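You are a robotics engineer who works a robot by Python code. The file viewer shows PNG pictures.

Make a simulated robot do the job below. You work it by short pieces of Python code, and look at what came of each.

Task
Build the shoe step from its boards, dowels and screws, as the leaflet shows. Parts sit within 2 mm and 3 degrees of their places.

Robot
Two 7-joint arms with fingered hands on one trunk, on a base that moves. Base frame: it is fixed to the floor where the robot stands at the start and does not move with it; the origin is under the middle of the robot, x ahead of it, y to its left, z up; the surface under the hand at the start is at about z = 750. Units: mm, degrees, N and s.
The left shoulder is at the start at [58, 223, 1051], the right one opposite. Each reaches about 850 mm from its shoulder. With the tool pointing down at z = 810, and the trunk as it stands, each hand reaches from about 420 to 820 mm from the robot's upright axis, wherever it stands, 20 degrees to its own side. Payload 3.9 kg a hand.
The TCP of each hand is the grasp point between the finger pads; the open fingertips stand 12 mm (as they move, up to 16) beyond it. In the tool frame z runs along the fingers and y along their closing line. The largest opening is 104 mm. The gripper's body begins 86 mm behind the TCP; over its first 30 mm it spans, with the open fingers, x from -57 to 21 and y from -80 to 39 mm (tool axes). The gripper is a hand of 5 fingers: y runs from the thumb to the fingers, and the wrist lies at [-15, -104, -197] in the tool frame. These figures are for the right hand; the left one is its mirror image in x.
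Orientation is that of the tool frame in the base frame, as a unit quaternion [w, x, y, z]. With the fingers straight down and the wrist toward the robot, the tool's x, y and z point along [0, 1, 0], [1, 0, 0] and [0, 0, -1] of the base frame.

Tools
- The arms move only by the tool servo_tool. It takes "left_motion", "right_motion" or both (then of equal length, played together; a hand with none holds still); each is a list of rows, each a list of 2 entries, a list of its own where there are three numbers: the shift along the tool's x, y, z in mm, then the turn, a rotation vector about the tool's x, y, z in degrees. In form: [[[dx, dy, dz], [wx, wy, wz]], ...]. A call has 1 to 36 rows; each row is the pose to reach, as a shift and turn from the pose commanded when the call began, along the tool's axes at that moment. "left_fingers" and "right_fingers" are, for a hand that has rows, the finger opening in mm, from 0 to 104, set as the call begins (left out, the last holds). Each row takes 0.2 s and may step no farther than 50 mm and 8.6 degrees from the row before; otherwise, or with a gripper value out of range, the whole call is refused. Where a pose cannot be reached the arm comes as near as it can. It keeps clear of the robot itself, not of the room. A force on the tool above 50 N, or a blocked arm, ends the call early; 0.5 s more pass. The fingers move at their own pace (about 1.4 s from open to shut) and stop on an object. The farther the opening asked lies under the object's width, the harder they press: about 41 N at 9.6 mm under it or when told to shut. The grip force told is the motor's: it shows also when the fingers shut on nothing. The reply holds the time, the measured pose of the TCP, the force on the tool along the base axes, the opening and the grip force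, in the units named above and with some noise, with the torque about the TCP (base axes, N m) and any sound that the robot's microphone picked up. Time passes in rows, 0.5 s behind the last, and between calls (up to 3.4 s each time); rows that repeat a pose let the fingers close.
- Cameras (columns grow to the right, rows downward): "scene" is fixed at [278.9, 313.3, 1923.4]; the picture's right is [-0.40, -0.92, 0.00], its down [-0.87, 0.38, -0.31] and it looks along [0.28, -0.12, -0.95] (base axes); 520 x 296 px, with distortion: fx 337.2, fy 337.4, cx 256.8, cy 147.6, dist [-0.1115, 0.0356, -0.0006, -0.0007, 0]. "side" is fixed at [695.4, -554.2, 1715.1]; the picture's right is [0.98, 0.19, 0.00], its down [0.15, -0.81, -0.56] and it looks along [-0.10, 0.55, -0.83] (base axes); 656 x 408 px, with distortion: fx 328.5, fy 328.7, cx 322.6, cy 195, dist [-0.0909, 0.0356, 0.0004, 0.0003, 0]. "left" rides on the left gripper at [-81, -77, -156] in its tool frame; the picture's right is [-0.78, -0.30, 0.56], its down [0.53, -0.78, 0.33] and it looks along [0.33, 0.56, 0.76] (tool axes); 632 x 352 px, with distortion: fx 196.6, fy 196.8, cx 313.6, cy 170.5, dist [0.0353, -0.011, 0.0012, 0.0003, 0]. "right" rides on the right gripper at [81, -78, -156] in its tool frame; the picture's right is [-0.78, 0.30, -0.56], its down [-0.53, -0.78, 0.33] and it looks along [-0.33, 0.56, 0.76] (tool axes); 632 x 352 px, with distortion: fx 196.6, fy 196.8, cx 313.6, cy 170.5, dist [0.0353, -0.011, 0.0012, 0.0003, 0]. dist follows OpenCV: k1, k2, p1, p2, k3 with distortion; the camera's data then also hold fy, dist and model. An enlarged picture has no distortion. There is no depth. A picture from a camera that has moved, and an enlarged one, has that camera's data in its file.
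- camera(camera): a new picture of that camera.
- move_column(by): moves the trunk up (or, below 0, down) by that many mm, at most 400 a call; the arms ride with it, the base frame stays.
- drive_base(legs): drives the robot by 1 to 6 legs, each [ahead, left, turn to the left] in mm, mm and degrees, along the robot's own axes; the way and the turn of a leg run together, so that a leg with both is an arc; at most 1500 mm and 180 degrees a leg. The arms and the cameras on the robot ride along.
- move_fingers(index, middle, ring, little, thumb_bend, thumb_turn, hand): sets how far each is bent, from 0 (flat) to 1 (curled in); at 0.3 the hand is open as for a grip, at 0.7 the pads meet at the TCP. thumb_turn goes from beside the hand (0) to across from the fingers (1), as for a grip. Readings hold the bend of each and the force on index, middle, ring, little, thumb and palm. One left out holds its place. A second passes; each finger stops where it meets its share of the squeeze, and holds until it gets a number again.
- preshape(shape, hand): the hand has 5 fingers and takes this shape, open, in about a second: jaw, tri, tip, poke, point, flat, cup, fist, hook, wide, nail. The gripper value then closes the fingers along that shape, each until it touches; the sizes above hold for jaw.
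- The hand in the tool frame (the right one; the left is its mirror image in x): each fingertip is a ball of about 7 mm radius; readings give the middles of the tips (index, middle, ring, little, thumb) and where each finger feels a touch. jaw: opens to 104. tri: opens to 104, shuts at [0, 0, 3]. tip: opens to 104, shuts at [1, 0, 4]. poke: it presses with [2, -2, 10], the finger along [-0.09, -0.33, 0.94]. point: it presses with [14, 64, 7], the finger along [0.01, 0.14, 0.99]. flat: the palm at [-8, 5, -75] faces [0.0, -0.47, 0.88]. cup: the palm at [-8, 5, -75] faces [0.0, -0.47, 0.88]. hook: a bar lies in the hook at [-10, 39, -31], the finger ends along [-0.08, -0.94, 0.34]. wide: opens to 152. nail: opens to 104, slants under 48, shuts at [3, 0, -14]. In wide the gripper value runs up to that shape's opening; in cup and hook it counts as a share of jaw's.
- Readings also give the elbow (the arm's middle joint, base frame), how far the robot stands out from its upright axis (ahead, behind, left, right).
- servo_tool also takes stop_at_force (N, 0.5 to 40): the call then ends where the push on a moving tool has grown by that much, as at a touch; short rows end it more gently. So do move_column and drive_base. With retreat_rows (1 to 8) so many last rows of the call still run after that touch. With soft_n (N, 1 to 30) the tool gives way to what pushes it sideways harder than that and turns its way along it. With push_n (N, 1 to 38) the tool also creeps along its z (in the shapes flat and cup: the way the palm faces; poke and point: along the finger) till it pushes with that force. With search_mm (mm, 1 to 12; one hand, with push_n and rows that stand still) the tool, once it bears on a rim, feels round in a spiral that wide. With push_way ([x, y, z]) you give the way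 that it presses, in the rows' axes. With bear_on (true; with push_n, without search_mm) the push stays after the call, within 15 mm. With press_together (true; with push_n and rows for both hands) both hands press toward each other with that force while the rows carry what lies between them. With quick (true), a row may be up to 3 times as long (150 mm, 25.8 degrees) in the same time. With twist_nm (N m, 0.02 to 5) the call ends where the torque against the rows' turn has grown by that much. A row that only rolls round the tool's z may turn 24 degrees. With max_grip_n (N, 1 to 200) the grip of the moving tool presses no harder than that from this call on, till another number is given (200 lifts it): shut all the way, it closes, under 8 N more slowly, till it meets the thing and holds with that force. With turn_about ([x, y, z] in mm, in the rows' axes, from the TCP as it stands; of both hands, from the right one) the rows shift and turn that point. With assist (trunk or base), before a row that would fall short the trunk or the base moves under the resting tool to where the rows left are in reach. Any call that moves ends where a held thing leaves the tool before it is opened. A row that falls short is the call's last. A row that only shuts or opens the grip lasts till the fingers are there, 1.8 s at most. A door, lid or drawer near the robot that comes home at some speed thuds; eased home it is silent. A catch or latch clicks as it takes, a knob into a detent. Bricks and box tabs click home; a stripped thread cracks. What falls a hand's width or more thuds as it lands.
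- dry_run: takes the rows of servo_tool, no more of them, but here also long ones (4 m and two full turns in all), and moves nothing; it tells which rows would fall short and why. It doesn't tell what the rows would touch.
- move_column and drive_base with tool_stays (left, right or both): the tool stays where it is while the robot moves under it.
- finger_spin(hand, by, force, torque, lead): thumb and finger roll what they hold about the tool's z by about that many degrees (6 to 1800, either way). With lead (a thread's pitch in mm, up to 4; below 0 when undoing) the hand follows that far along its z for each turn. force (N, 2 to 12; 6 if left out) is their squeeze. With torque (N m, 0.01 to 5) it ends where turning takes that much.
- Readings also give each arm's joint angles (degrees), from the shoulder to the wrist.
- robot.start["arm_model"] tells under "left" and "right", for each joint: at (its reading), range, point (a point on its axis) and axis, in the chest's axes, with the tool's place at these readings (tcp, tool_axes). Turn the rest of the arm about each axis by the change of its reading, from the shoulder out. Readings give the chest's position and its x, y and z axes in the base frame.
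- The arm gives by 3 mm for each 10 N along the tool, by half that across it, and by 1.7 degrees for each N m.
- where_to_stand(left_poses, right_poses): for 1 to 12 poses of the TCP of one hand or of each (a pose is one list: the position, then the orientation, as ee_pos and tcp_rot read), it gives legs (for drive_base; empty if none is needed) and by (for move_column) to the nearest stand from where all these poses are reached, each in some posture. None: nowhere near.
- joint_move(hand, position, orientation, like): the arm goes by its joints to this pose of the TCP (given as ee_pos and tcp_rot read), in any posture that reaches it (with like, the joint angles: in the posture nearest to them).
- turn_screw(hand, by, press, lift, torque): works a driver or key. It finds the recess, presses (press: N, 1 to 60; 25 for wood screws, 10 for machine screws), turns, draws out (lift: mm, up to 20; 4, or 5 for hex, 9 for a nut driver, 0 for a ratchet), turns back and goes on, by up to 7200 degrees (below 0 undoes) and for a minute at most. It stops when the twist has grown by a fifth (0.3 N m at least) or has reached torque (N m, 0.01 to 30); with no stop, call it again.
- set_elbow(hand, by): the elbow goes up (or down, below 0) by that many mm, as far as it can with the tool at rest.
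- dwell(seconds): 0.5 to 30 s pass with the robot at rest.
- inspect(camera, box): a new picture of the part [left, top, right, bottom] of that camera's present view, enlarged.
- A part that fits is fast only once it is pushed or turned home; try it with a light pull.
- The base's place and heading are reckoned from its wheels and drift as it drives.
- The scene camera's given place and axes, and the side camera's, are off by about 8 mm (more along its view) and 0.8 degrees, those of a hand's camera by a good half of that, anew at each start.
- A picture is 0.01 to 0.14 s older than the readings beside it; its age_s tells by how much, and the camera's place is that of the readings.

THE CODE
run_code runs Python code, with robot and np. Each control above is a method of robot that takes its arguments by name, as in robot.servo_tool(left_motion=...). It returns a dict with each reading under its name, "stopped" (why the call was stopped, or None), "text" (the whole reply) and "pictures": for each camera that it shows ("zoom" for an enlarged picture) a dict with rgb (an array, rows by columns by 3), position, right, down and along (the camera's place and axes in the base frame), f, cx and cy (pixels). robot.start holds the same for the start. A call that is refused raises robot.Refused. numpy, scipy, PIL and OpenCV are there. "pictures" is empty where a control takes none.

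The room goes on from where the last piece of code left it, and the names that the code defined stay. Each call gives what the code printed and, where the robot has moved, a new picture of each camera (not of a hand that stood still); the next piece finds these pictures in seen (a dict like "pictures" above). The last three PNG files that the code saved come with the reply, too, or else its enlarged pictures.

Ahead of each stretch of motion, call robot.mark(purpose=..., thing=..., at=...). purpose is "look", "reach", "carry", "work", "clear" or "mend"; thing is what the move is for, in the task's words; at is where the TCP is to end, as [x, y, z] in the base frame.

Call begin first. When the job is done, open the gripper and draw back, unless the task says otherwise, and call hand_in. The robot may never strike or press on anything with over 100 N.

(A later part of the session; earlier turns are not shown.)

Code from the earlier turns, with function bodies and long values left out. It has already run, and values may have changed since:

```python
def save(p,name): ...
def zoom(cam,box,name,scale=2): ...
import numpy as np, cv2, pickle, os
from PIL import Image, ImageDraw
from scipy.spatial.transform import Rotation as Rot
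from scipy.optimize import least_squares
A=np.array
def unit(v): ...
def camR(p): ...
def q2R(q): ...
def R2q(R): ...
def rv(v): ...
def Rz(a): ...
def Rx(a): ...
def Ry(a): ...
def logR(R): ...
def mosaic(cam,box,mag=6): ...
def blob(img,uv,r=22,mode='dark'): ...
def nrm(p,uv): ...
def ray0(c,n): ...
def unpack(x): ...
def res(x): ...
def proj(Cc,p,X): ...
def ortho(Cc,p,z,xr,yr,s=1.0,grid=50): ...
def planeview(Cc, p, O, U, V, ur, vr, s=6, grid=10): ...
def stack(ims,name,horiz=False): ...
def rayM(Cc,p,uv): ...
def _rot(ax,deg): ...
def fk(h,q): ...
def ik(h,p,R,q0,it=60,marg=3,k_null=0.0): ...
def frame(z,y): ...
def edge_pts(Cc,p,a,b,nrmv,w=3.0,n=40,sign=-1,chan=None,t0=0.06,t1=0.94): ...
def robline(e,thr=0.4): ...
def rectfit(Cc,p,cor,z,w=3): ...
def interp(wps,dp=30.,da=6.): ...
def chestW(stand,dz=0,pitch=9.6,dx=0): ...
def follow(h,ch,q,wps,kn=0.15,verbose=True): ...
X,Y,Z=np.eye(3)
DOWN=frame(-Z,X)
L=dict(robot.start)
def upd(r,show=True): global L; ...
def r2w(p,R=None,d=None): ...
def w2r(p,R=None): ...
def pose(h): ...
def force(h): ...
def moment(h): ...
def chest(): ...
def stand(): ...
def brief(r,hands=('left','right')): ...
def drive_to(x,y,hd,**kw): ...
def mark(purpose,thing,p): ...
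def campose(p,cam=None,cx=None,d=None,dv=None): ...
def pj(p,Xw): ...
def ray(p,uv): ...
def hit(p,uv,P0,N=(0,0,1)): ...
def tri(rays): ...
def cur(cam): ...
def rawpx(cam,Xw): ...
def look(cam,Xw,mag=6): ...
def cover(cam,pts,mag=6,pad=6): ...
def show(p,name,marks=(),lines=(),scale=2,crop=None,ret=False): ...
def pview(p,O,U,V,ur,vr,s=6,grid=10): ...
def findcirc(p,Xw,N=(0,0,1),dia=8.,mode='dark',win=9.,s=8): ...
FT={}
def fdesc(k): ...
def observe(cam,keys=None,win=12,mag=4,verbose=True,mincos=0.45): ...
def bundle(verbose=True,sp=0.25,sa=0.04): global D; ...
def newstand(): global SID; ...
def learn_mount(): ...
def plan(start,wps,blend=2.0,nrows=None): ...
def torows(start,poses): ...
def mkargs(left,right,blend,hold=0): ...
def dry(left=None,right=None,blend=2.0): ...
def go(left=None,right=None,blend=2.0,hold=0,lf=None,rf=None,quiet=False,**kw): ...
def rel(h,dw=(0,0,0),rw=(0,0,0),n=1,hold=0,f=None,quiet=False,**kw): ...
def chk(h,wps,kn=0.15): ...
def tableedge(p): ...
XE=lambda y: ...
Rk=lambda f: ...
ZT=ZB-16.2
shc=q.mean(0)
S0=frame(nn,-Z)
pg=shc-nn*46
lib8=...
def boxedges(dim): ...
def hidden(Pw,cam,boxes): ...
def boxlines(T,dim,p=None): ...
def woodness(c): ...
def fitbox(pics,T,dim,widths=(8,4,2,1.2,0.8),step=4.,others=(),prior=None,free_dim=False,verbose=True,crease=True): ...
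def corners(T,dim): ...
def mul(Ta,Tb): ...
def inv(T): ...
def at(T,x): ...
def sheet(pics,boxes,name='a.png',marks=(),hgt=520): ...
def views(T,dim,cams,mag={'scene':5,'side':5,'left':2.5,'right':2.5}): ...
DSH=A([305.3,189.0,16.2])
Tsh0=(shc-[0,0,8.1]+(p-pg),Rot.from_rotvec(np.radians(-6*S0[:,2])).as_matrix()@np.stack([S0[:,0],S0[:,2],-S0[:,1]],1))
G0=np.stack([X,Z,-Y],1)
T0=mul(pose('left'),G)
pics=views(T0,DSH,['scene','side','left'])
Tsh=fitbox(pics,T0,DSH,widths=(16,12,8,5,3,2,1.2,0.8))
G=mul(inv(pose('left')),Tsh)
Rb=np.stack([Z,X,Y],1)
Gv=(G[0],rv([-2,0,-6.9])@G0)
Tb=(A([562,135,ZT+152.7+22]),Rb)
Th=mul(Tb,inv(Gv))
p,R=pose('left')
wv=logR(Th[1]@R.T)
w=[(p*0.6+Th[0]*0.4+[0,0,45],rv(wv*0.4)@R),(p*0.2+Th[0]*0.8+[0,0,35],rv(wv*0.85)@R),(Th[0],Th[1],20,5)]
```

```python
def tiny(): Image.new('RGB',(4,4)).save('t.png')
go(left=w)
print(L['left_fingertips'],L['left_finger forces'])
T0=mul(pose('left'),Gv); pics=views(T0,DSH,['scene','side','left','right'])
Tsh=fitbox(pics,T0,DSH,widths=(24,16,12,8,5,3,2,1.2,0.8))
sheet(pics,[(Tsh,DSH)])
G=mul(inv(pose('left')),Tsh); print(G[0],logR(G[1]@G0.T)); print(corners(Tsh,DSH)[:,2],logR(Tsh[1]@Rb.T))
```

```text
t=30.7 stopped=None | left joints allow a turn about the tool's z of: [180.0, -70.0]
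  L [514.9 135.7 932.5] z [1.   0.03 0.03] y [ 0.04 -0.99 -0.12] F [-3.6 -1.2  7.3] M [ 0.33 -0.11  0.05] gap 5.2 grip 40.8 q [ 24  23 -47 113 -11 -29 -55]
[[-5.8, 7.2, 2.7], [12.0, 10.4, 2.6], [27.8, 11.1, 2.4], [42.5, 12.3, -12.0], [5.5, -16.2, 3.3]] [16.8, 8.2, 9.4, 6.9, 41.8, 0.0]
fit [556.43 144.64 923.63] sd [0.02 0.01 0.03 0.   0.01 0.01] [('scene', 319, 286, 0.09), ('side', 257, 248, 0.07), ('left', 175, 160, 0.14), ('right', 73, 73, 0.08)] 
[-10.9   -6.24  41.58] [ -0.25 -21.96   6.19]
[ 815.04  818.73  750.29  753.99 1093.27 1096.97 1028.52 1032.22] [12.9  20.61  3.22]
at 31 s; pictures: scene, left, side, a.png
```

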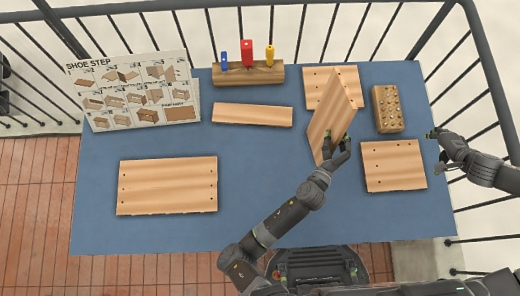

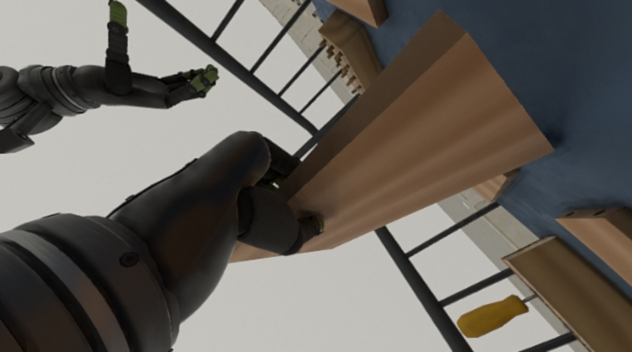

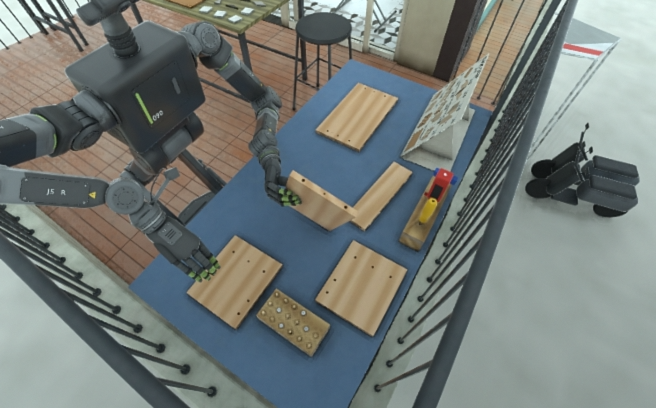

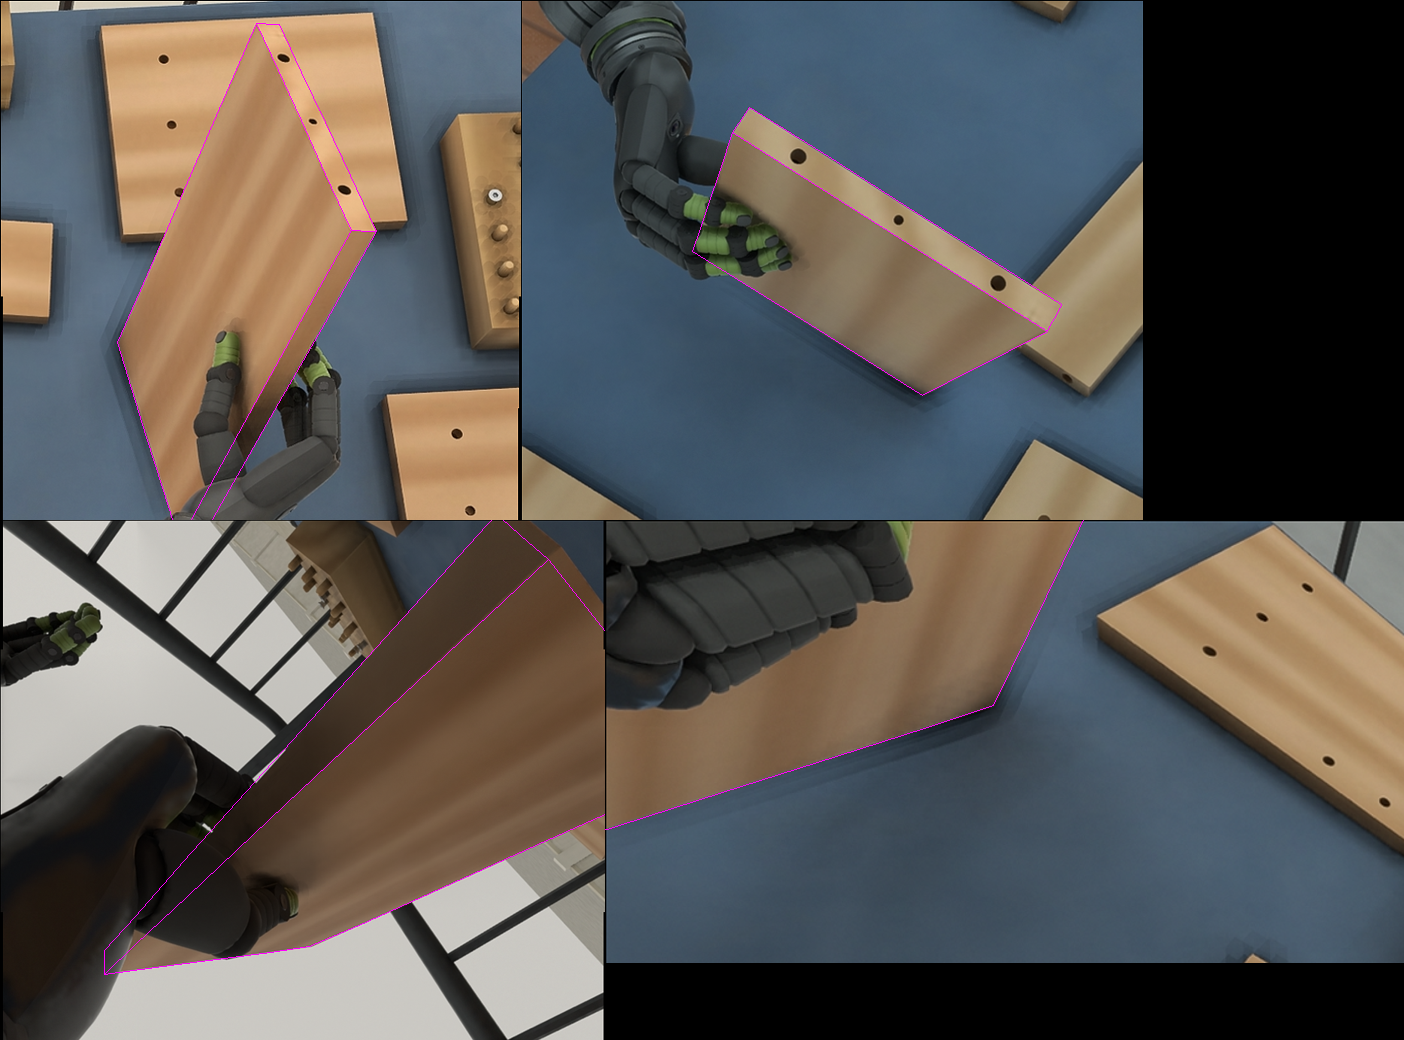

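```python
ch=chest(); print(ch[0])
def flipposes(Xf,Zf,Yc,dy,ths):
    Lw=[(A([Xf,Yc+dy,Zf]),frame(-Y,Ry(-t)@X)) for t in ths]; Rw=[(A([Xf,Yc-dy,Zf]),frame(Y,Ry(-t)@X)) for t in ths]; return Lw,Rw
for Xf,Zf in ((430,1000),(380,1000),(480,1000),(400,905)):
    print('Xf',Xf,Zf)
    Lw,Rw=flipposes(Xf,Zf,128,48,[180,135,90,45,0])
    follow('left',ch,L['left_joint angles'],[pose('left')]+Lw)
```

```text
[ -32.41  125.47 1160.3 ]
Xf 430 1000
   0 err 0.0 marg 32 [ 25.  23. -48. 112. -12. -29. -54.] elbow [136. 464. 879.] wrist [314. 231. 955.]
   1 err 0.0 marg 21 [ 76.  35. -87.  67. -11.  94. -11.] elbow [ 276.  519. 1078.] wrist [ 534.  373. 1015.]
   2 err 0.0 marg 19 [ 63.  33. -77.  65.   4.  93.  24.] elbow [ 257.  510. 1019.] wrist [514. 373. 937.]
   3 err 0.0 marg 24 [ 49.  39. -69.  79.  17.  71.  54.] elbow [206. 540. 980.] wrist [445. 373. 896.]
   4 err 0.0 marg 44 [ 42.  49. -66. 100.  35.  38.  73.] elbow [158. 582. 983.] wrist [367. 373. 916.]
   5 err 0.0 marg 27 [ 36.  54. -55. 117.  63.  -1.  84.] elbow [130. 604. 992.] wrist [326. 373. 985.]
Xf 380 1000
   0 err 0.0 marg 32 [ 25.  23. -48. 112. -12. -29. -54.] elbow [136. 464. 879.] wrist [314. 231. 955.]
   1 err 0.0 marg 29 [ 74.  42. -87.  83. -12.  86. -11.] elbow [ 250.  555. 1078.] wrist [ 484.  373. 1015.]
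   2 err 0.0 marg 27 [ 60.  41. -79.  80.   5.  86.  21.] elbow [ 230.  546. 1019.] wrist [464. 373. 937.]
   3 err 0.0 marg 31 [ 46.  45. -71.  91.  20.  67.  48.] elbow [180. 567. 984.] wrist [395. 373. 896.]
   4 err 0.0 marg 34 [ 36.  53. -66. 110.  40.  37.  65.] elbow [130. 601. 987.] wrist [317. 373. 916.]
   5 err 0.0 marg 18 [ 13.  48. -32. 126.  70. -12.  67.] elbow [ 65. 586. 938.] wrist [276. 373. 985.]
Xf 480 1000
   0 err 0.0 marg 32 [ 25.  23. -48. 112. -12. -29. -54.] elbow [136. 464. 879.] wrist [314. 231. 955.]
   1 err 0.1 marg 11 [ 78.  25. -87.  46. -11. 104. -12.] elbow [ 303.  467. 1079.] wrist [ 584.  373. 1015.]
   2 err 0.1 marg 7 [ 66.  23. -76.  44.   3. 103.  28.] elbow [ 286.  457. 1023.] wrist [564. 373. 937.]
   3 err 0.1 marg 14 [ 53.  31. -67.  64.  14.  76.  60.] elbow [234. 504. 978.] wrist [495. 373. 896.]
   4 err 0.0 marg 43 [ 46.  43. -66.  89.  29.  40.  82.] elbow [186. 559. 980.] wrist [417. 373. 916.]
   5 err 0.0 marg 37 [ 53.  53. -71. 107.  54.   6. 100.] elbow [ 176.  598. 1027.] wrist [376. 373. 985.]
Xf 400 905
   0 err 0.0 marg 32 [ 25.  23. -48. 112. -12. -29. -54.] elbow [136. 464. 879.] wrist [314. 231. 955.]
   1 err 0.0 marg 22 [ 66.  34. -88.  65. -17.  93. -21.] elbow [ 261.  515. 1031.] wrist [504. 373. 920.]
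   2 err 0.0 marg 15 [ 55.  29. -80.  57.   0.  99.  15.] elbow [242. 493. 979.] wrist [484. 373. 842.]
   3 err 0.0 marg 17 [ 41.  34. -70.  69.  13.  81.  48.] elbow [187. 516. 940.] wrist [415. 373. 801.]
   4 err 0.0 marg 38 [ 31.  44. -67.  91.  28.  49.  71.] elbow [134. 562. 943.] wrist [337. 373. 821.]
   5 err 0.0 marg 34 [ 30.  53. -64. 110.  51.  13.  87.] elbow [112. 599. 973.] wrist [296. 373. 890.]
at 31 s; pictures: none, as the robot has not moved
```

```python
cs=corners(Tsh,DSH); cn=(cs[2]+cs[3])/2; print(cs[2],cs[3])
loc_c=A([-DSH[0]/2,DSH[1]/2,0]); gp=inv(G)[0]; print('tcp in board',gp)
Tt=(A([cn[0],cn[1],ZT])-Rb@loc_c,Rb); wv=logR(Rb@Tsh[1].T)
p,R=pose('left'); Rn=frame(X,-Y); wh=logR(Rn@R.T)
w=[]
for f in (0.25,0.5,0.75,1.0):
    Rf=rv(wv*f)@Tsh[1]; c=cn+(A([cn[0],cn[1],ZT])-cn)*f; w.append((c+Rf@(gp-loc_c)+[0,0,2.5*min(1,2*f)],rv(wh*f)@R,10,3))
print([x[0] for x in w]); chk('left',w)
mark('mend','shelf board',w[-1][0])
go(left=w,blend=1.5)
print(L['left_fingertips'],L['left_finger forces'])
pics=views(Tt,DSH,['scene','side','left'])
Tsh=fitbox(pics,Tt,DSH,widths=(24,16,12,8,5,3,2,1.2,0.8))
sheet(pics,[(Tsh,DSH)])
G=mul(inv(pose('left')),Tsh); print(G[0],logR(G[1]@G0.T)); print(corners(Tsh,DSH)[:,2],logR(Tsh[1]@Rb.T))
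```

```text
[590.69 177.48 750.29] [590.46 193.25 753.99]
tcp in board [ -4.8  -42.74  -6.1 ]
[array([498.25, 146.87, 928.31]), array([482.33, 157.95, 922.04]), array([467.31, 168.79, 912.5 ]), array([453.34, 179.27, 901.06])]
   0 err 0.0 marg 32 [ 25.  23. -48. 112. -12. -29. -54.] elbow [136. 464. 879.] wrist [314. 231. 955.]
   1 err 0.0 marg 29 [ 21.  25. -46. 115. -13. -27. -52.] elbow [117. 476. 876.] wrist [298. 244. 949.]
   2 err 0.0 marg 27 [ 17.  27. -44. 117. -14. -24. -51.] elbow [ 96. 487. 874.] wrist [283. 258. 941.]
   3 err 0.0 marg 25 [ 13.  29. -42. 119. -15. -21. -49.] elbow [ 73. 495. 872.] wrist [269. 271. 930.]
   4 err 0.0 marg 25 [  8.  30. -40. 119. -17. -16. -48.] elbow [ 50. 501. 870.] wrist [256. 284. 916.]
t=33.0 stopped=None | left joints allow a turn about the tool's z of: [120.0, -80.0]
  L [454.4 180.7 901.2] z [ 1.    0.01 -0.  ] y [ 0.01 -1.    0.  ] F [-0.4  1.   2. ] M [ 0.11 -0.25  0.18] gap 5.6 grip 40.9 q [  7  29 -38 120 -15 -16 -50]
[[-6.6, 10.8, 3.5], [11.2, 9.7, 3.0], [26.9, 9.2, -1.3], [42.6, 9.3, -12.6], [0.5, -12.6, 2.1]] [21.9, 9.5, 3.3, 3.2, 38.8, 0.0]
fit [499.44 187.66 902.93] sd [0.02 0.01 0.02 0.   0.01 0.01] [('scene', 360, 318, 0.09), ('side', 376, 355, 0.05), ('left', 205, 105, 0.3)] 
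[ 1.92 -6.58 45.03] [ 5.72  0.52 -5.52]
[ 751.82  750.2   751.87  750.25 1055.6  1053.99 1055.65 1054.04] [-5.71 -0.32  6.16]
at 33 s; pictures: scene, left, side, a.png
```

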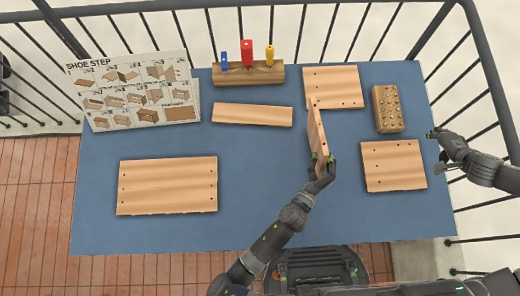

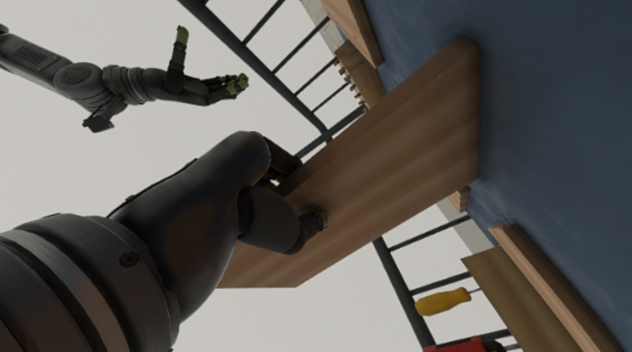

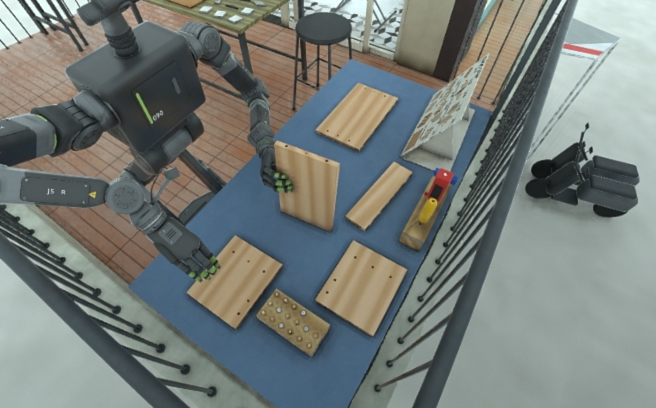

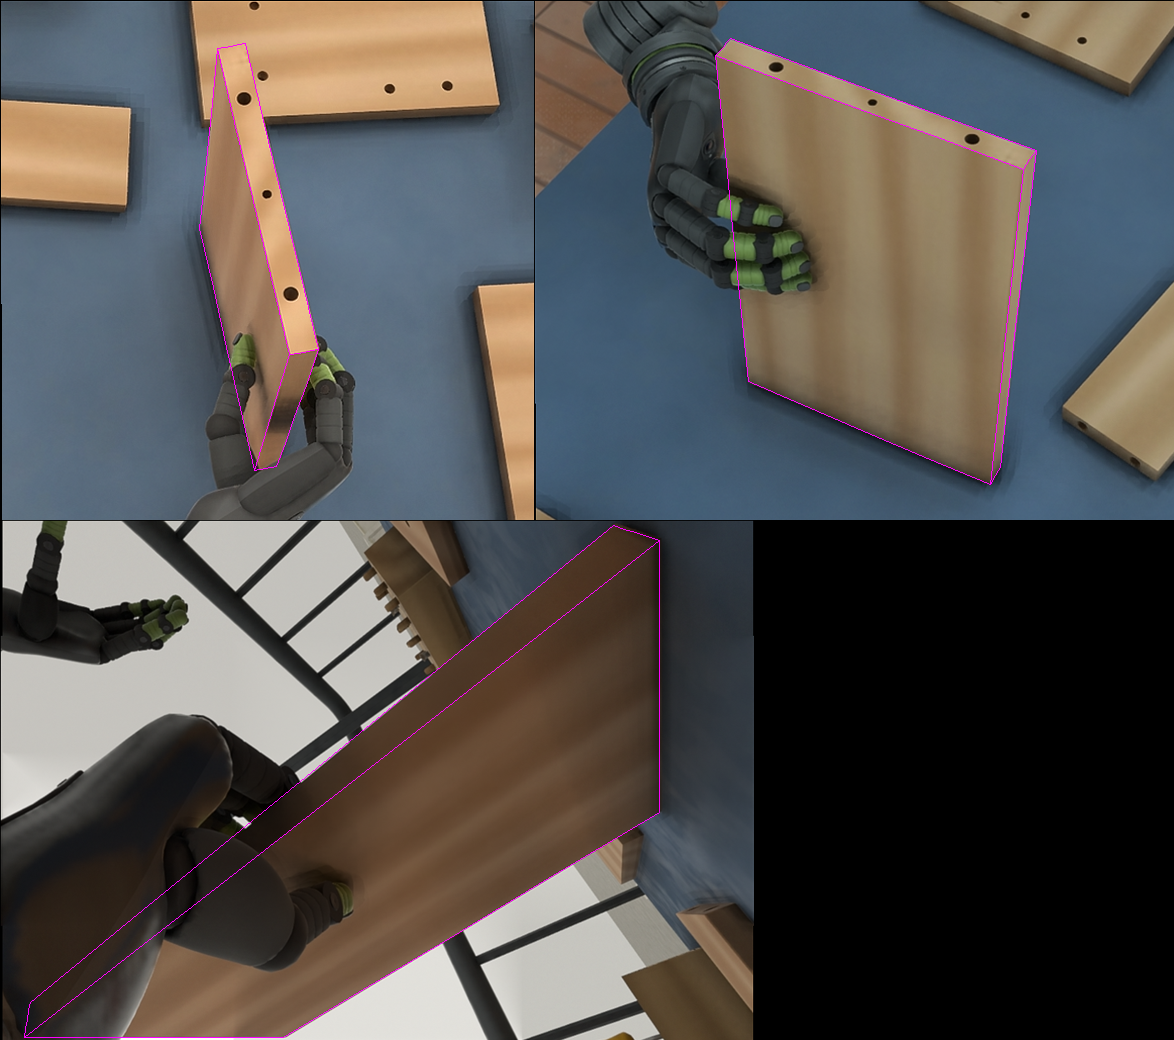

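```python
ZT=750.2; ZB_=766.3
base=at(Tsh,[-DSH[0]/2,0,0]); yaw=np.degrees(np.arctan2(Tsh[1][1,1],Tsh[1][0,1])); print(base,yaw)
Tup=(A([base[0],base[1],ZT+DSH[0]/2]),Rz(yaw)@Rb)
Rg=Tup[1]@(rv([0,0,-6.5])@G0).T
gp=inv(G)[0]; p1=at(Tup,[gp[0],gp[1],-0.5]); p1[2]=pose('left')[0][2]+0.5
go(left=[(p1,Rg,6,3)],blend=1.5)
p2=at(Tup,[0,-DSH[1]/2+71,0])
go(left=[(p2,Rg,7)],lf=20,blend=1.5)
print(L['left_fingertips'],L['left_finger forces'])
pics=views(Tup,DSH,['scene','side'])
Tsh=fitbox(pics,Tup,DSH,widths=(12,8,5,3,2,1.2,0.8))
G=mul(inv(pose('left')),Tsh); print(G[0],logR(G[1]@G0.T)); print(corners(Tsh,DSH)[:,2],logR(Tsh[1]@Rb.T))
p,R=pose('left')
stack([show(look(c,p-R[:,2]*50),None,lines=boxlines(Tsh,DSH),crop=(p-R[:,2]*50,140),scale=2.5) for c in('scene','side')],'a.png',True)
```

```text
[501.11 172.55 751.04] 6.16104717797292
t=34.5 stopped=None | left joints allow a turn about the tool's z of: [150.0, -60.0]
  L [455.8 166.6 900.2] z [0.99 0.1  0.  ] y [ 0.1  -0.99 -0.11] F [2.5 1.6 4.3] M [ 0.17 -0.14 -0.08] gap 5.6 grip 40.6 q [  8  24 -41 121 -20 -28 -55]
t=35.9 stopped=None | left joints allow a turn about the tool's z of: [110.0, -60.0]
  L [475.5 170.8 899.8] z [ 0.99  0.11 -0.02] y [ 0.1  -0.99 -0.12] F [ 0.4  0.  -0.4] M [0.02 0.01 0.02] gap 21.9 grip 0.1 q [ 12  24 -42 118 -16 -29 -55]
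[[-6.2, 17.5, 3.4], [11.7, 16.9, 3.3], [27.9, 15.8, 0.1], [41.8, 18.8, -12.4], [-0.1, -18.3, 3.4]] [0.1, 0.0, 0.0, 0.0, 0.0, 0.0]
fit [501.09 172.52 903.49] sd [0.02 0.01 0.03 0.   0.01 0.01] [('scene', 284, 268, 0.07), ('side', 353, 345, 0.06)] 
[ 4.38  0.49 25.54] [ 0.17  1.37 -6.75]
[ 750.82  750.8   750.87  750.85 1056.12 1056.1  1056.17 1056.15] [-0.06 -0.02  6.16]
at 36 s; pictures: scene, left, side, a.png
```

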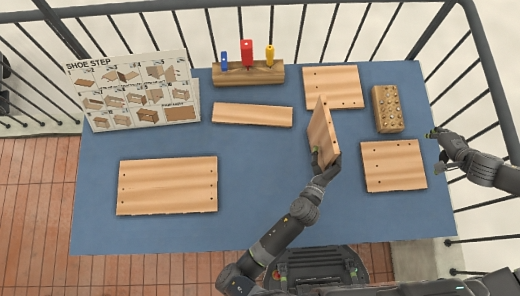

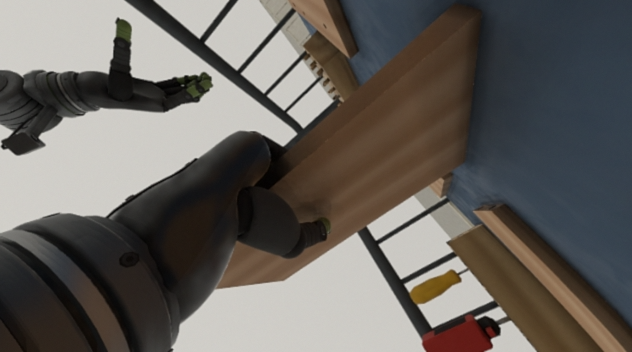

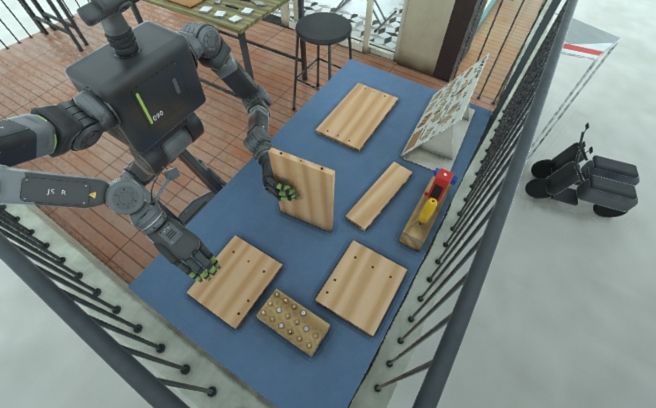

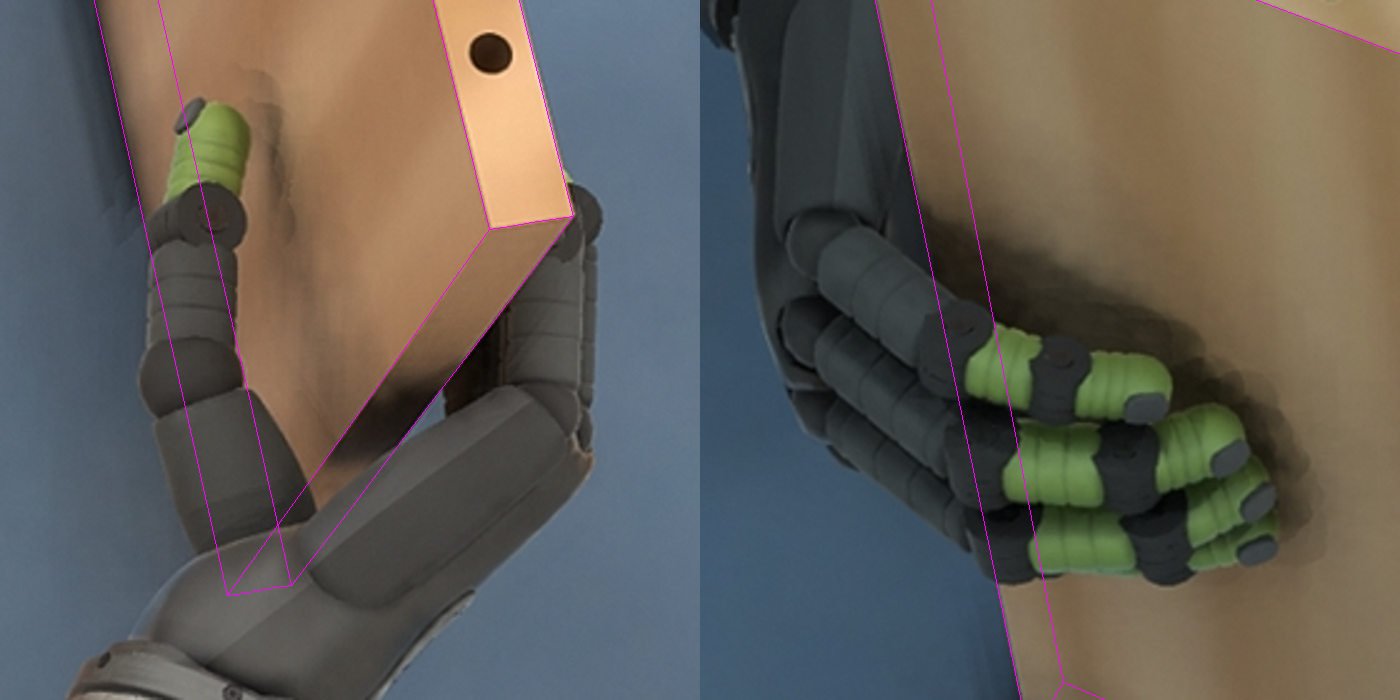

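```python
def circ3(pics,Xw,N=(0,0,1),dia=8.,mode='dark',win=9,it=2,pr=True):
    for _ in range(it):
        fs=[(p,findcirc(p,Xw,N,dia,mode,win)) for p in pics]; fs=[(p,f) for p,f in fs if f is not None and f[3]<0.3 and abs(f[2]-dia)<1.0]
        if len(fs)<2: return (fs[0][1][1] if fs else None)
        Xw,e=tri([ray(p,f[0]) for p,f in fs])
    if pr: print('   ',Xw,e,[(p['cam'],round(f[2],1)) for p,f in fs])
    return Xw
for b,d in ((-60.3,8),(0,5),(60.3,8)):
    x=at(Tsh,[DSH[0]/2,b,0]); h=circ3([look(c,x) for c in('scene','side')],x,dia=d); print(at(inv(Tsh),h))
Sm=np.mean([FT[k] for k in('S1','S2','S3','S4')],0)
ij={'S1':(4,1),'S2':(3,0),'S3':(2,2),'S4':(1,1)}
co=np.linalg.lstsq(A([[1,*ij[k]] for k in ij]),A([FT[k] for k in ij]),rcond=None)[0]; print(co,np.linalg.norm(co[1:],axis=1))
grid=lambda i,j:co[0]+i*co[1]+j*co[2]
pb=[cover(c,[grid(0,0),grid(5,0),grid(0,2),grid(5,2)],6,pad=5) for c in('scene','side','right')]
DW={}
for i in range(6):
    for j in range(3):
        if (i,j) in ij.values() or (i,j) in((4,0),(5,0)): continue
        x=circ3(pb,grid(i,j)+[0,0,5],dia=5.5,mode='bright',win=7,pr=False); DW[i,j]=x; print(i,j,x,None if x is None else x-grid(i,j))
stack([show(p,None,marks=[x for x in DW.values() if x is not None],scale=520/p['rgb'].shape[0]) for p in pb],'a.png')
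```

```text
[ 441.08  166.17 1056.19] [0.09, 0.09] [('scene', np.float64(8.2)), ('side', np.float64(8.1))]
[152.72 -60.3   -0.04]
    [ 501.17  172.62 1056.21] [0.07, 0.07] [('scene', np.float64(5.2)), ('side', np.float64(5.1))]
[152.73   0.14  -0.08]
    [ 561.04  179.13 1056.11] [0.08, 0.08] [('scene', np.float64(8.2)), ('side', np.float64(8.1))]
[152.61  60.36  -0.04]
[[584.94 -97.73 806.22]
 [ 30.19  -0.7    0.01]
 [ -0.68 -30.2    0.  ]] [30.19 30.2 ]
0 0 [584.78 -98.26 810.74] [-0.16 -0.53  4.52]
0 1 [ 584.18 -128.28  810.77] [-0.08 -0.35  4.55]
0 2 [ 583.54 -158.62  810.68] [-0.05 -0.49  4.46]
1 0 [615.06 -98.79 810.69] [-0.07 -0.36  4.46]
1 2 [ 612.63 -159.66  811.24] [-1.14 -0.84  5.  ]
2 0 [645.16 -99.56 810.7 ] [-0.15 -0.43  4.46]
2 1 [ 644.51 -129.76  810.63] [-0.12 -0.44  4.39]
3 1 [ 674.94 -130.34  810.38] [ 0.12 -0.32  4.13]
3 2 [ 675.33 -161.55  808.78] [ 1.18 -1.33  2.52]
4 2 [ 705.57 -162.25  808.79] [ 1.24 -1.33  2.52]
5 1 [ 733.43 -132.21  811.28] [-1.77 -0.79  5.  ]
5 2 [ 735.72 -162.94  808.86] [ 1.2  -1.32  2.57]
at 36 s; pictures: a.png
```

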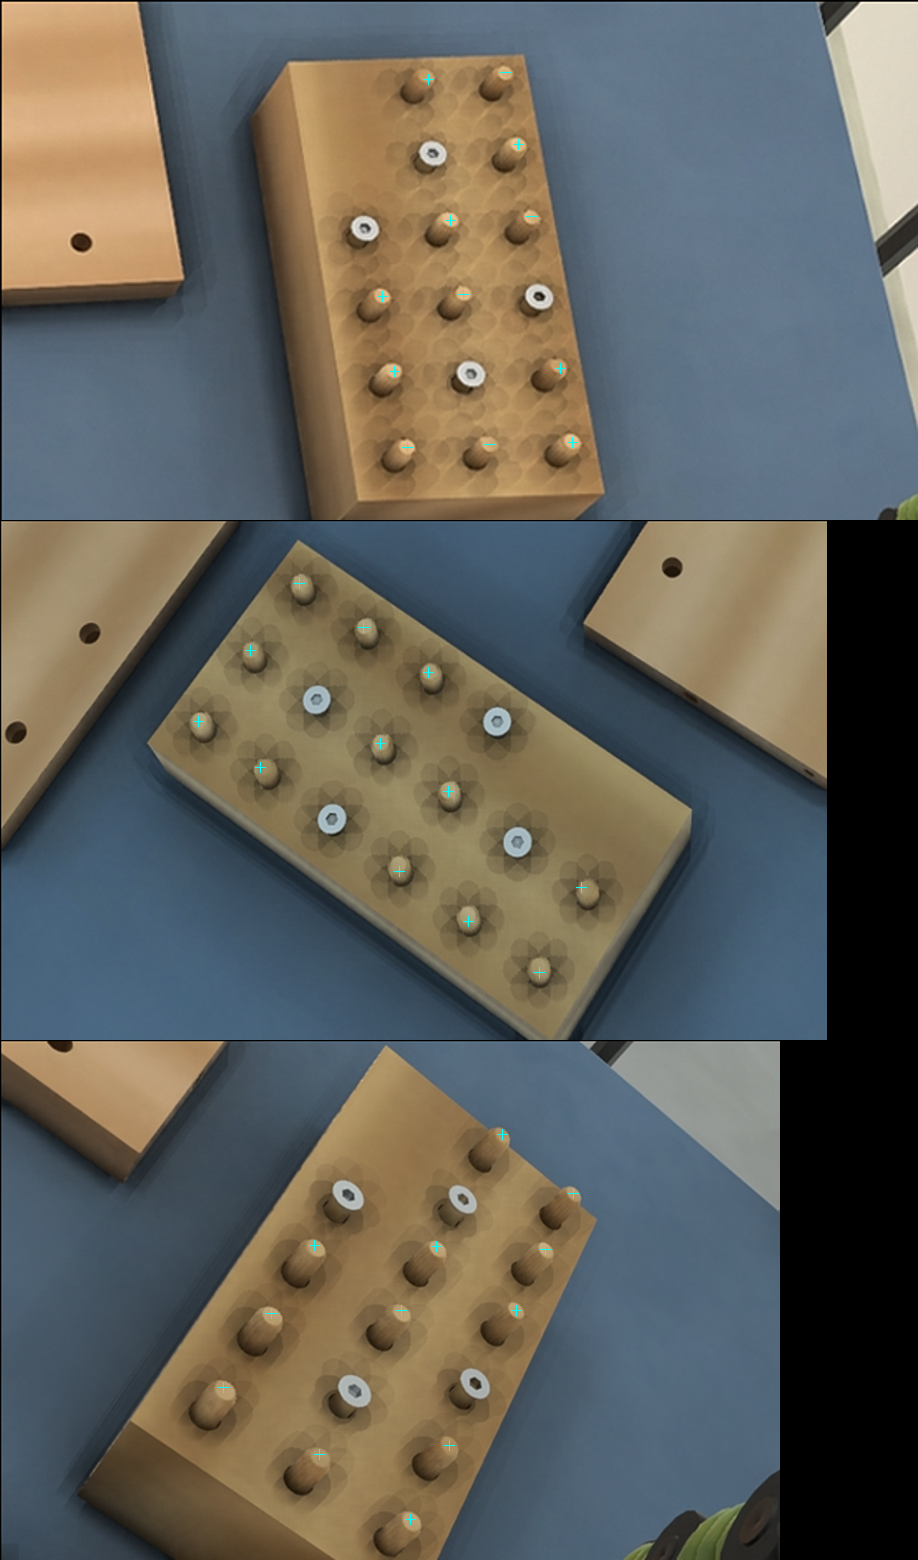

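```python
src=open('lib6.py').read()
src=src.replace("r.append((Pt[flat,2]-x[o4])/0.05);","r.append((Pt[flat,2]-x[o4])/0.05); r.append(A([np.linalg.norm(Pt[ki[a]]-Pt[ki[b]])-d for a,b,d in LENS])/0.08);")
i0=src.index('def bundle'); i1=src.index('def newstand'); exec(src[i0:i1]); open('lib6.py','w').write(src)
LENS=[('S1','S4',90.0),('S2','S3',67.082)]
bundle()
def regrid():
    global co
    co=np.linalg.lstsq(A([[1,*ij[k]] for k in ij]),A([FT[k] for k in ij]),rcond=None)[0]
regrid(); print(np.linalg.norm(co[1:],axis=1))
d0=grid(0,0)+[0,0,5]; Rd=Rz(30)@DOWN
mark('reach','dowel',d0)
upd(robot.preshape(shape='tip',hand='right'),False); print(L['right_fingertips'])
w=[(d0+[-25,0,75],Rd),(d0+[0,0,30],Rd,20)]
chk('right',w); r=dry(right=w)
if 'fall short' not in r['text']:
    pl,Rl=pose('left')
    go(left=[(pl,Rl)],right=w,lf=0,rf=18)
    print(L['right_fingertips'],L['left_fingertips'],L['left_finger forces'])
    observe('right',win=10,mag=5,mincos=0.25); bundle(); learn_mount(); regrid()
    p,R=pose('right')
    stack([show(look(c,p,m),None,marks=list(at((p,R),L['right_fingertips']))+[grid(0,0)+[0,0,5]],scale=1.4) for c,m in(('right',4),('side',6))],'a.png')
```

```text
cost 71.3 ZB 765.73 +-1.07 D [-1.66 -3.24 -0.23]
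  scene [ -1.74  -3.86 -18.8    0.37  -0.19   0.82] +- [0.82 0.93 1.88 0.02 0.03 0.07]
  side [-2.56  2.14  8.53  0.22 -0.21  0.06] +- [1.25 0.99 1.31 0.01 0.05 0.06]
  left [ 0.08 -0.67  0.12 -0.07 -0.17 -0.38] +- [0.56 0.6  1.44 0.05 0.03 0.06]
  right [-3.97 -4.9  10.9  -0.07 -0.15  0.72] +- [0.62 0.54 1.55 0.05 0.05 0.06]
   right 1 4.4 11 rms 0.03 max 0.08 [-0.04 -0.01  0.22 -0.02 -0.01  0.05]
   scene 1 4.4 22 rms 0.09 max 0.25 
   side 1 4.4 21 rms 0.06 max 0.14 
   left 1 7.8 4 rms 0.07 max 0.15 [ 0.14  0.03 -0.34  0.02  0.01 -0.  ]
   left 1 17.1 3 rms 0.01 max 0.02 [-0.01  0.06  0.04 -0.01 -0.01  0.01]
   right 2 27.2 14 rms 0.02 max 0.06 [-0.13  0.08  0.18 -0.02  0.   -0.01]
[30.02 30.03]
[[-0.3, 58.2, 3.0], [-8.8, -3.3, -46.2], [-24.9, -7.5, -52.7], [-36.0, -9.6, -56.7], [0.6, -59.1, 1.6]]
   0 err 0.0 marg 16 [-31. 122.  26. 128.  65. -47.  74.] elbow [ 122. -372. 1296.] wrist [ 311. -170. 1173.]
   1 err 0.1 marg 3 [-63. 143.  36.  88. 108. -17.  10.] elbow [ 260. -284. 1253.] wrist [ 478. -160. 1082.]
   2 err 41.4 marg 3 [-63. 144.  29.  90.  99.  -7.  20.] elbow [ 261. -283. 1253.] wrist [ 465. -177. 1055.]
rows 9 right hand would fall short: row 7, 8, 9 (row 7: joint 1, 2 at its end (1 is at the shoulder); short by 4.0 mm and 0.0 degrees; another posture of the arm reaches the last pose; with assist the robot looks for a place from which the rows are in reach)
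right fingertips at the last pose, as now bent (base frame): [[573.0, -288.0, 837.0], [514.0, -306.0, 886.0], [513.0, -323.0, 893.0], [512.0, -334.0, 897.0], [457.0, -306.0, 838.0]]
at 37 s; pictures: scene, side
```

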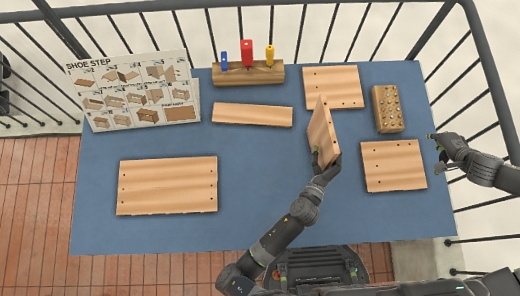

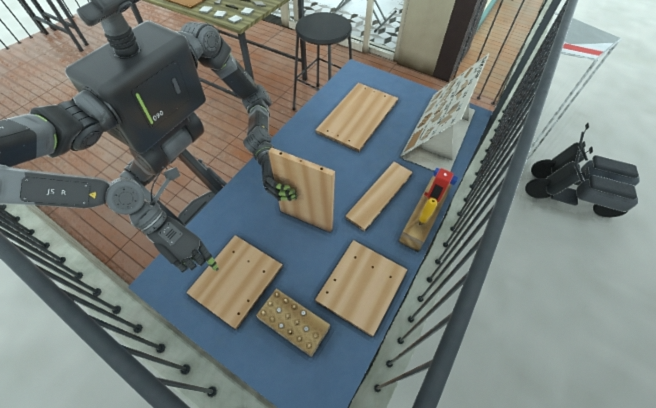

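```python
ch=chest()
def ikw(h,p,R,seed,kn=0.15):
    pc,Rc=chest(); q,ep,ea,_=ik(h,Rc.T@(A(p,float)-pc),Rc.T@R,seed,it=60,k_null=kn); return ik(h,Rc.T@(A(p,float)-pc),Rc.T@R,q,it=30)[:3]
def jpath(h,q0,q1,n=10):
    pc,Rc=chest()
    for f in np.linspace(0,1,n+1):
        p,R,pts,_=fk(h,A(q0)+(A(q1)-A(q0))*f); print('   tcp',(pc+Rc@p).round(),'elbow',(pc+Rc@pts[3]).round(),'wrist',(pc+Rc@pts[5]).round())
pt=d0+[-20,0,90]
q1,ep,ea=ikw('right',pt,Rd,[70,35,70,80,-60,-70,-20]); print(q1,ep,ea)
jpath('right',L['right_joint angles'],q1)
print(follow('right',ch,q1,[(pt,Rd),(d0,Rd),(d0+[0,0,100],Rd),(A([480,60,1120]),Rd),(A([441,166,1080]),Rd),(A([561,179,1080]),Rd)])[0])
```

```text
[ 44.2   17.92  -9.28  87.44  36.3  -90.3  -16.35] 0.036043729852185215 0.0031223002792992874
   tcp [ 416. -155.  978.] elbow [ 125. -351. 1330.] wrist [ 311. -170. 1175.]
   tcp [ 442. -222. 1007.] elbow [  83. -387. 1294.] wrist [ 314. -220. 1191.]
   tcp [ 452. -285. 1021.] elbow [  50. -411. 1245.] wrist [ 312. -267. 1195.]
   tcp [ 453. -336. 1017.] elbow [  31. -424. 1187.] wrist [ 310. -306. 1186.]
   tcp [ 453. -368.  996.] elbow [  26. -424. 1126.] wrist [ 313. -334. 1167.]
   tcp [ 459. -377.  964.] elbow [  37. -412. 1066.] wrist [ 324. -348. 1140.]
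   tcp [ 472. -362.  929.] elbow [  61. -387. 1013.] wrist [ 345. -346. 1112.]
   tcp [ 493. -322.  899.] elbow [  97. -352.  971.] wrist [ 375. -325. 1089.]
   tcp [ 520. -261.  882.] elbow [ 140. -307.  943.] wrist [ 412. -286. 1076.]
   tcp [ 546. -184.  882.] elbow [ 186. -255.  931.] wrist [ 450. -231. 1078.]
   tcp [566. -95. 900.] elbow [ 229. -196.  936.] wrist [ 483. -160. 1097.]
   0 err 0.0 marg 35 [ 49.  32. -28.  87.  51. -80.  -5.] elbow [ 225. -262.  975.] wrist [ 483. -160. 1097.]
   1 err 0.0 marg 40 [ 47.  31. -35.  76.  51. -65. -10.] elbow [ 219. -255.  962.] wrist [ 503. -160. 1007.]
   2 err 0.0 marg 41 [ 57.  35. -38.  82.  57. -74.  -3.] elbow [ 240. -275. 1009.] wrist [ 503. -160. 1107.]
   3 err 0.0 marg 29 [ 97.  32. -66. 101.  76. -86.  37.] elbow [ 292. -258. 1188.] wrist [ 397.   -5. 1317.]
   4 err 0.0 marg 31 [103.  20. -80. 104.  72. -79.  56.] elbow [ 316. -193. 1217.] wrist [ 358.  101. 1277.]
   5 err 0.0 marg 34 [102.  11. -82.  73.  75. -71.  35.] elbow [ 328. -142. 1213.] wrist [ 478.  114. 1277.]
0.022506882311362178
at 37 s; pictures: none, as the robot has not moved
```

```python
def swivel_sols(h,p,R,seed,n=40,step=4):
    pc,Rc=chest(); pl,Rl=Rc.T@(A(p,float)-pc),Rc.T@R; q,ep,ea,_=ik(h,pl,Rl,seed,it=80); out=[]
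    if ep>1: return out
    for sg in(1,-1):
        qq=q.copy(); prev=None
        for _ in range(n):
            pp,RR,pts,axs=fk(h,qq); J=np.concatenate([np.cross(axs,pp-pts)/200,axs],1).T; nv=np.linalg.svd(J)[2][-1]
            nv=nv*(np.sign(nv@prev) if prev is not None else sg); prev=nv
            q2,ep,ea,_=ik(h,pl,Rl,qq+nv*step,it=10)
            if ep>1 or np.abs(q2-qq).max()<0.5: break
            qq=q2; out.append(qq.copy())
    return out
pc,Rc=chest(); q0=A(L['right_joint angles']); best=[]
for pt in (A([440,-110,960]),A([480,-100,940]),A([540,-98,920]),A([480,-60,980])):
    for q1 in swivel_sols('right',pt,Rd,[70,35,70,80,-60,-70,-20],n=30,step=8):
        tr=[fk('right',q0+(q1-q0)*f) for f in np.linspace(0,1,15)]; tc=A([pc+Rc@t[0] for t in tr]); el=A([pc+Rc@t[2][3] for t in tr])
        dev=np.linalg.norm(np.cross(tc-tc[0],unit(tc[-1]-tc[0])),axis=1).max(); ce=np.hypot(el[:,1]+403,el[:,2]-1010).min()
        best.append((dev,tc[:,1].min(),tc[:,2].min(),ce,pt,q1))
for b in sorted(best,key=lambda b:b[0])[:14]: print(np.round(b[:4]),b[4],b[5].round())
```

```text
[ 146. -308.  886.  103.] [540 -98 920] [ 105.   51. -114.   95.   85.  -39.   18.]
[ 150. -312.  889.  101.] [540 -98 920] [ 101.   52. -108.   95.   83.  -42.   17.]
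[ 153. -315.  891.   99.] [540 -98 920] [  97.   53. -102.   95.   81.  -44.   17.]
[ 156. -317.  893.   95.] [540 -98 920] [ 92.  53. -96.  95.  79. -47.  16.]
[ 158. -319.  895.   90.] [540 -98 920] [ 88.  53. -91.  95.  78. -50.  15.]
[ 160. -320.  896.   84.] [540 -98 920] [ 84.  53. -85.  95.  76. -52.  14.]
[ 162. -322.  897.   78.] [540 -98 920] [ 80.  53. -79.  95.  74. -55.  14.]
[ 163. -324.  899.   72.] [540 -98 920] [ 76.  52. -73.  95.  72. -58.  13.]
[ 165. -325.  900.   65.] [540 -98 920] [ 71.  51. -67.  95.  70. -61.  12.]
[ 167. -326.  900.   57.] [540 -98 920] [ 68.  50. -61.  95.  68. -63.  10.]
[ 169. -328.  901.   49.] [540 -98 920] [ 64.  48. -55.  95.  66. -66.   9.]
[ 171. -329.  902.   41.] [540 -98 920] [ 60.  47. -50.  95.  64. -69.   7.]
[ 173. -330.  902.   34.] [540 -98 920] [ 57.  44. -44.  95.  62. -72.   6.]
[ 175. -332.  902.   30.] [540 -98 920] [ 54.  42. -39.  95.  59. -75.   4.]
at 37 s; pictures: none, as the robot has not moved
```

```python
lib9=r'''
def armballs(h,q,ch=None):
    pc,Rc=ch or chest(); p,R,pts,_=fk(h,q); p=pc+Rc@p; R=Rc@R; pts=pc+pts@Rc.T; m=A([1 if h=='right' else -1,1,1])
    B=[(p+R@(A(x)*m),r) for x,r in (([0,0,-5],22),([-17,10,-65],45),([-15,-35,-110],45),([-15,-71,-153],45),([81,-78,-156],32))]
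    B+=[(pts[5],55),(pts[3],60)]+[(pts[3]+(pts[5]-pts[3])*f,48) for f in(.25,.5,.75)]+[(pts[1]+(pts[3]-pts[1])*f,52) for f in(.4,.7)]
    return B
def railclear(B):
    d=1e9
    for c,r in B:
        dz=max(c[2]-1010,0); d=min(d,np.hypot(max(c[1]+403,0),dz)-r-(25 if c[2]>950 else 8),np.hypot(max(990-c[0],0),dz)-r-(25 if c[2]>950 else 8))
    return d
def boxclear(B,T,dim):
    return min(np.linalg.norm(np.maximum(np.abs((c-T[0])@T[1])-A(dim)/2,0))-r for c,r in B)
'''
open('lib9.py','w').write(lib9); exec(lib9)
best=[]
for pt in (A([400,-110,960]),A([440,-60,950]),A([480,-30,930]),A([540,-40,920]),A([400,-40,980])):
  for yw in (0,30):
    for q1 in swivel_sols('right',pt,Rz(yw)@DOWN,[70,35,70,80,-60,-70,-20],n=24,step=10):
        if q1[1]>85: continue
        Bs=[armballs('right',q0+(q1-q0)*f) for f in np.linspace(0,1,12)]
        best.append((min(railclear(B) for B in Bs),min(boxclear(B,Tsh,DSH) for B in Bs),min(B[0][0][2] for B in Bs),min(B[0][0][1] for B in Bs),yw,pt,q1))
for b in sorted(best,key=lambda b:-b[0])[:16]: print(np.round(b[:5]),b[5],b[6].round())
```

```text
[  10.   76.  903. -275.    0.] [480 -30 930] [ 119.   38. -129.  115.   58.  -55.   91.]
[  10.   76.  903. -279.    0.] [480 -30 930] [ 114.   40. -122.  115.   57.  -59.   87.]
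[  10.   76.  902. -283.    0.] [480 -30 930] [ 109.   43. -116.  115.   56.  -63.   84.]
[   8.  134.  887. -291.   30.] [540 -40 920] [ 112.   41. -125.   96.   83.  -33.   32.]
[   8.   76.  902. -286.    0.] [480 -30 930] [ 104.   44. -109.  115.   54.  -67.   82.]
[   6.  134.  889. -295.   30.] [540 -40 920] [ 108.   43. -118.   96.   80.  -37.   31.]
[   2.   76.  902. -288.    0.] [480 -30 930] [  98.   45. -102.  115.   53.  -70.   79.]
[   1.  134.  891. -298.   30.] [540 -40 920] [ 103.   45. -111.   96.   78.  -41.   29.]
[   1.   88.  875. -289.    0.] [540 -40 920] [ 118.   33. -133.  101.   64.  -46.   83.]
[   0.   88.  877. -294.    0.] [540 -40 920] [ 114.   35. -126.  101.   62.  -50.   80.]
[  -0.   88.  879. -299.    0.] [540 -40 920] [ 109.   38. -119.  101.   60.  -54.   77.]
[  -2.  134.  892. -303.   30.] [540 -40 920] [  98.   46. -104.   96.   76.  -45.   28.]
[  -3.   88.  880. -302.    0.] [540 -40 920] [ 104.   40. -113.  101.   59.  -58.   75.]
[  -4.   76.  902. -290.    0.] [480 -30 930] [ 93.  46. -95. 115.  51. -74.  76.]
[  -5.  134.  893. -307.   30.] [540 -40 920] [ 93.  46. -97.  96.  73. -49.  27.]
[  -7.   88.  881. -306.    0.] [540 -40 920] [  99.   41. -106.  101.   57.  -62.   72.]
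at 37 s; pictures: none, as the robot has not moved
```

```python
best=[]
for pt in (A([400,-20,960]),A([430,-30,1020]),A([480,-40,1030]),A([480,-60,1080]),A([380,0,1000]),A([440,0,960])):
  for yw in (0,30):
    for q1 in swivel_sols('right',pt,Rz(yw)@DOWN,[100,35,-90,110,60,-70,50],n=12,step=12):
        if q1[1]>85: continue
        Bs=[armballs('right',q0+(q1-q0)*f) for f in np.linspace(0,1,12)]
        rc=[railclear(B) for B in Bs]; B=Bs[int(np.argmin(rc))]; wi=int(np.argmin([railclear([b]) for b in B]))
        best.append((min(rc),min(boxclear(B,Tsh,DSH) for B in Bs),min(B[0][0][2] for B in Bs),min(B[0][0][1] for B in Bs),yw,wi,pt,q1))
seen_=set()
for b in sorted(best,key=lambda b:-b[0]):
    k=(tuple(b[6]),b[4])
    if k not in seen_: print(np.round(b[:6]),b[6],b[7].round()); seen_.add(k)
```

```text
[  44.  132.  977. -252.   30.    6.] [ 430  -30 1020] [ 140.   46. -136.  121.   86.  -38.   45.]
[  40.  101.  981. -239.   30.    6.] [ 380    0 1000] [ 139.   44. -135.  132.   72.  -40.   64.]
[  38.  144.  976. -261.   30.    1.] [ 480  -60 1080] [ 149.   40. -144.  107.  116.  -36.   17.]
[  37.  139.  950. -259.   30.    6.] [400 -20 960] [ 115.   55. -116.  129.   65.  -51.   54.]
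[  37.  147.  965. -264.   30.    1.] [ 480  -40 1030] [ 137.   43. -136.  110.   97.  -36.   31.]
[  35.  134.  971. -256.    0.    6.] [ 430  -30 1020] [ 135.   42. -127.  125.   72.  -60.   87.]
[  34.  132.  977. -261.    0.    6.] [ 480  -60 1080] [ 149.   35. -141.  112.   92.  -48.   68.]
[  31.  141.  962. -270.    0.    1.] [ 480  -40 1030] [ 133.   40. -128.  114.   77.  -57.   77.]
[  28.  101.  972. -241.    0.    6.] [ 380    0 1000] [ 134.   37. -126.  134.   68.  -64.  101.]
[  25.   95.  948. -249.   30.    6.] [440   0 960] [ 131.   38. -138.  120.   69.  -32.   62.]
[  24.  108.  943. -248.    0.    6.] [400 -20 960] [ 128.   39. -130.  132.   59.  -61.  101.]
[  15.   73.  935. -254.    0.    6.] [440   0 960] [ 127.   33. -130.  123.   62.  -58.   98.]
at 37 s; pictures: none, as the robot has not moved
```

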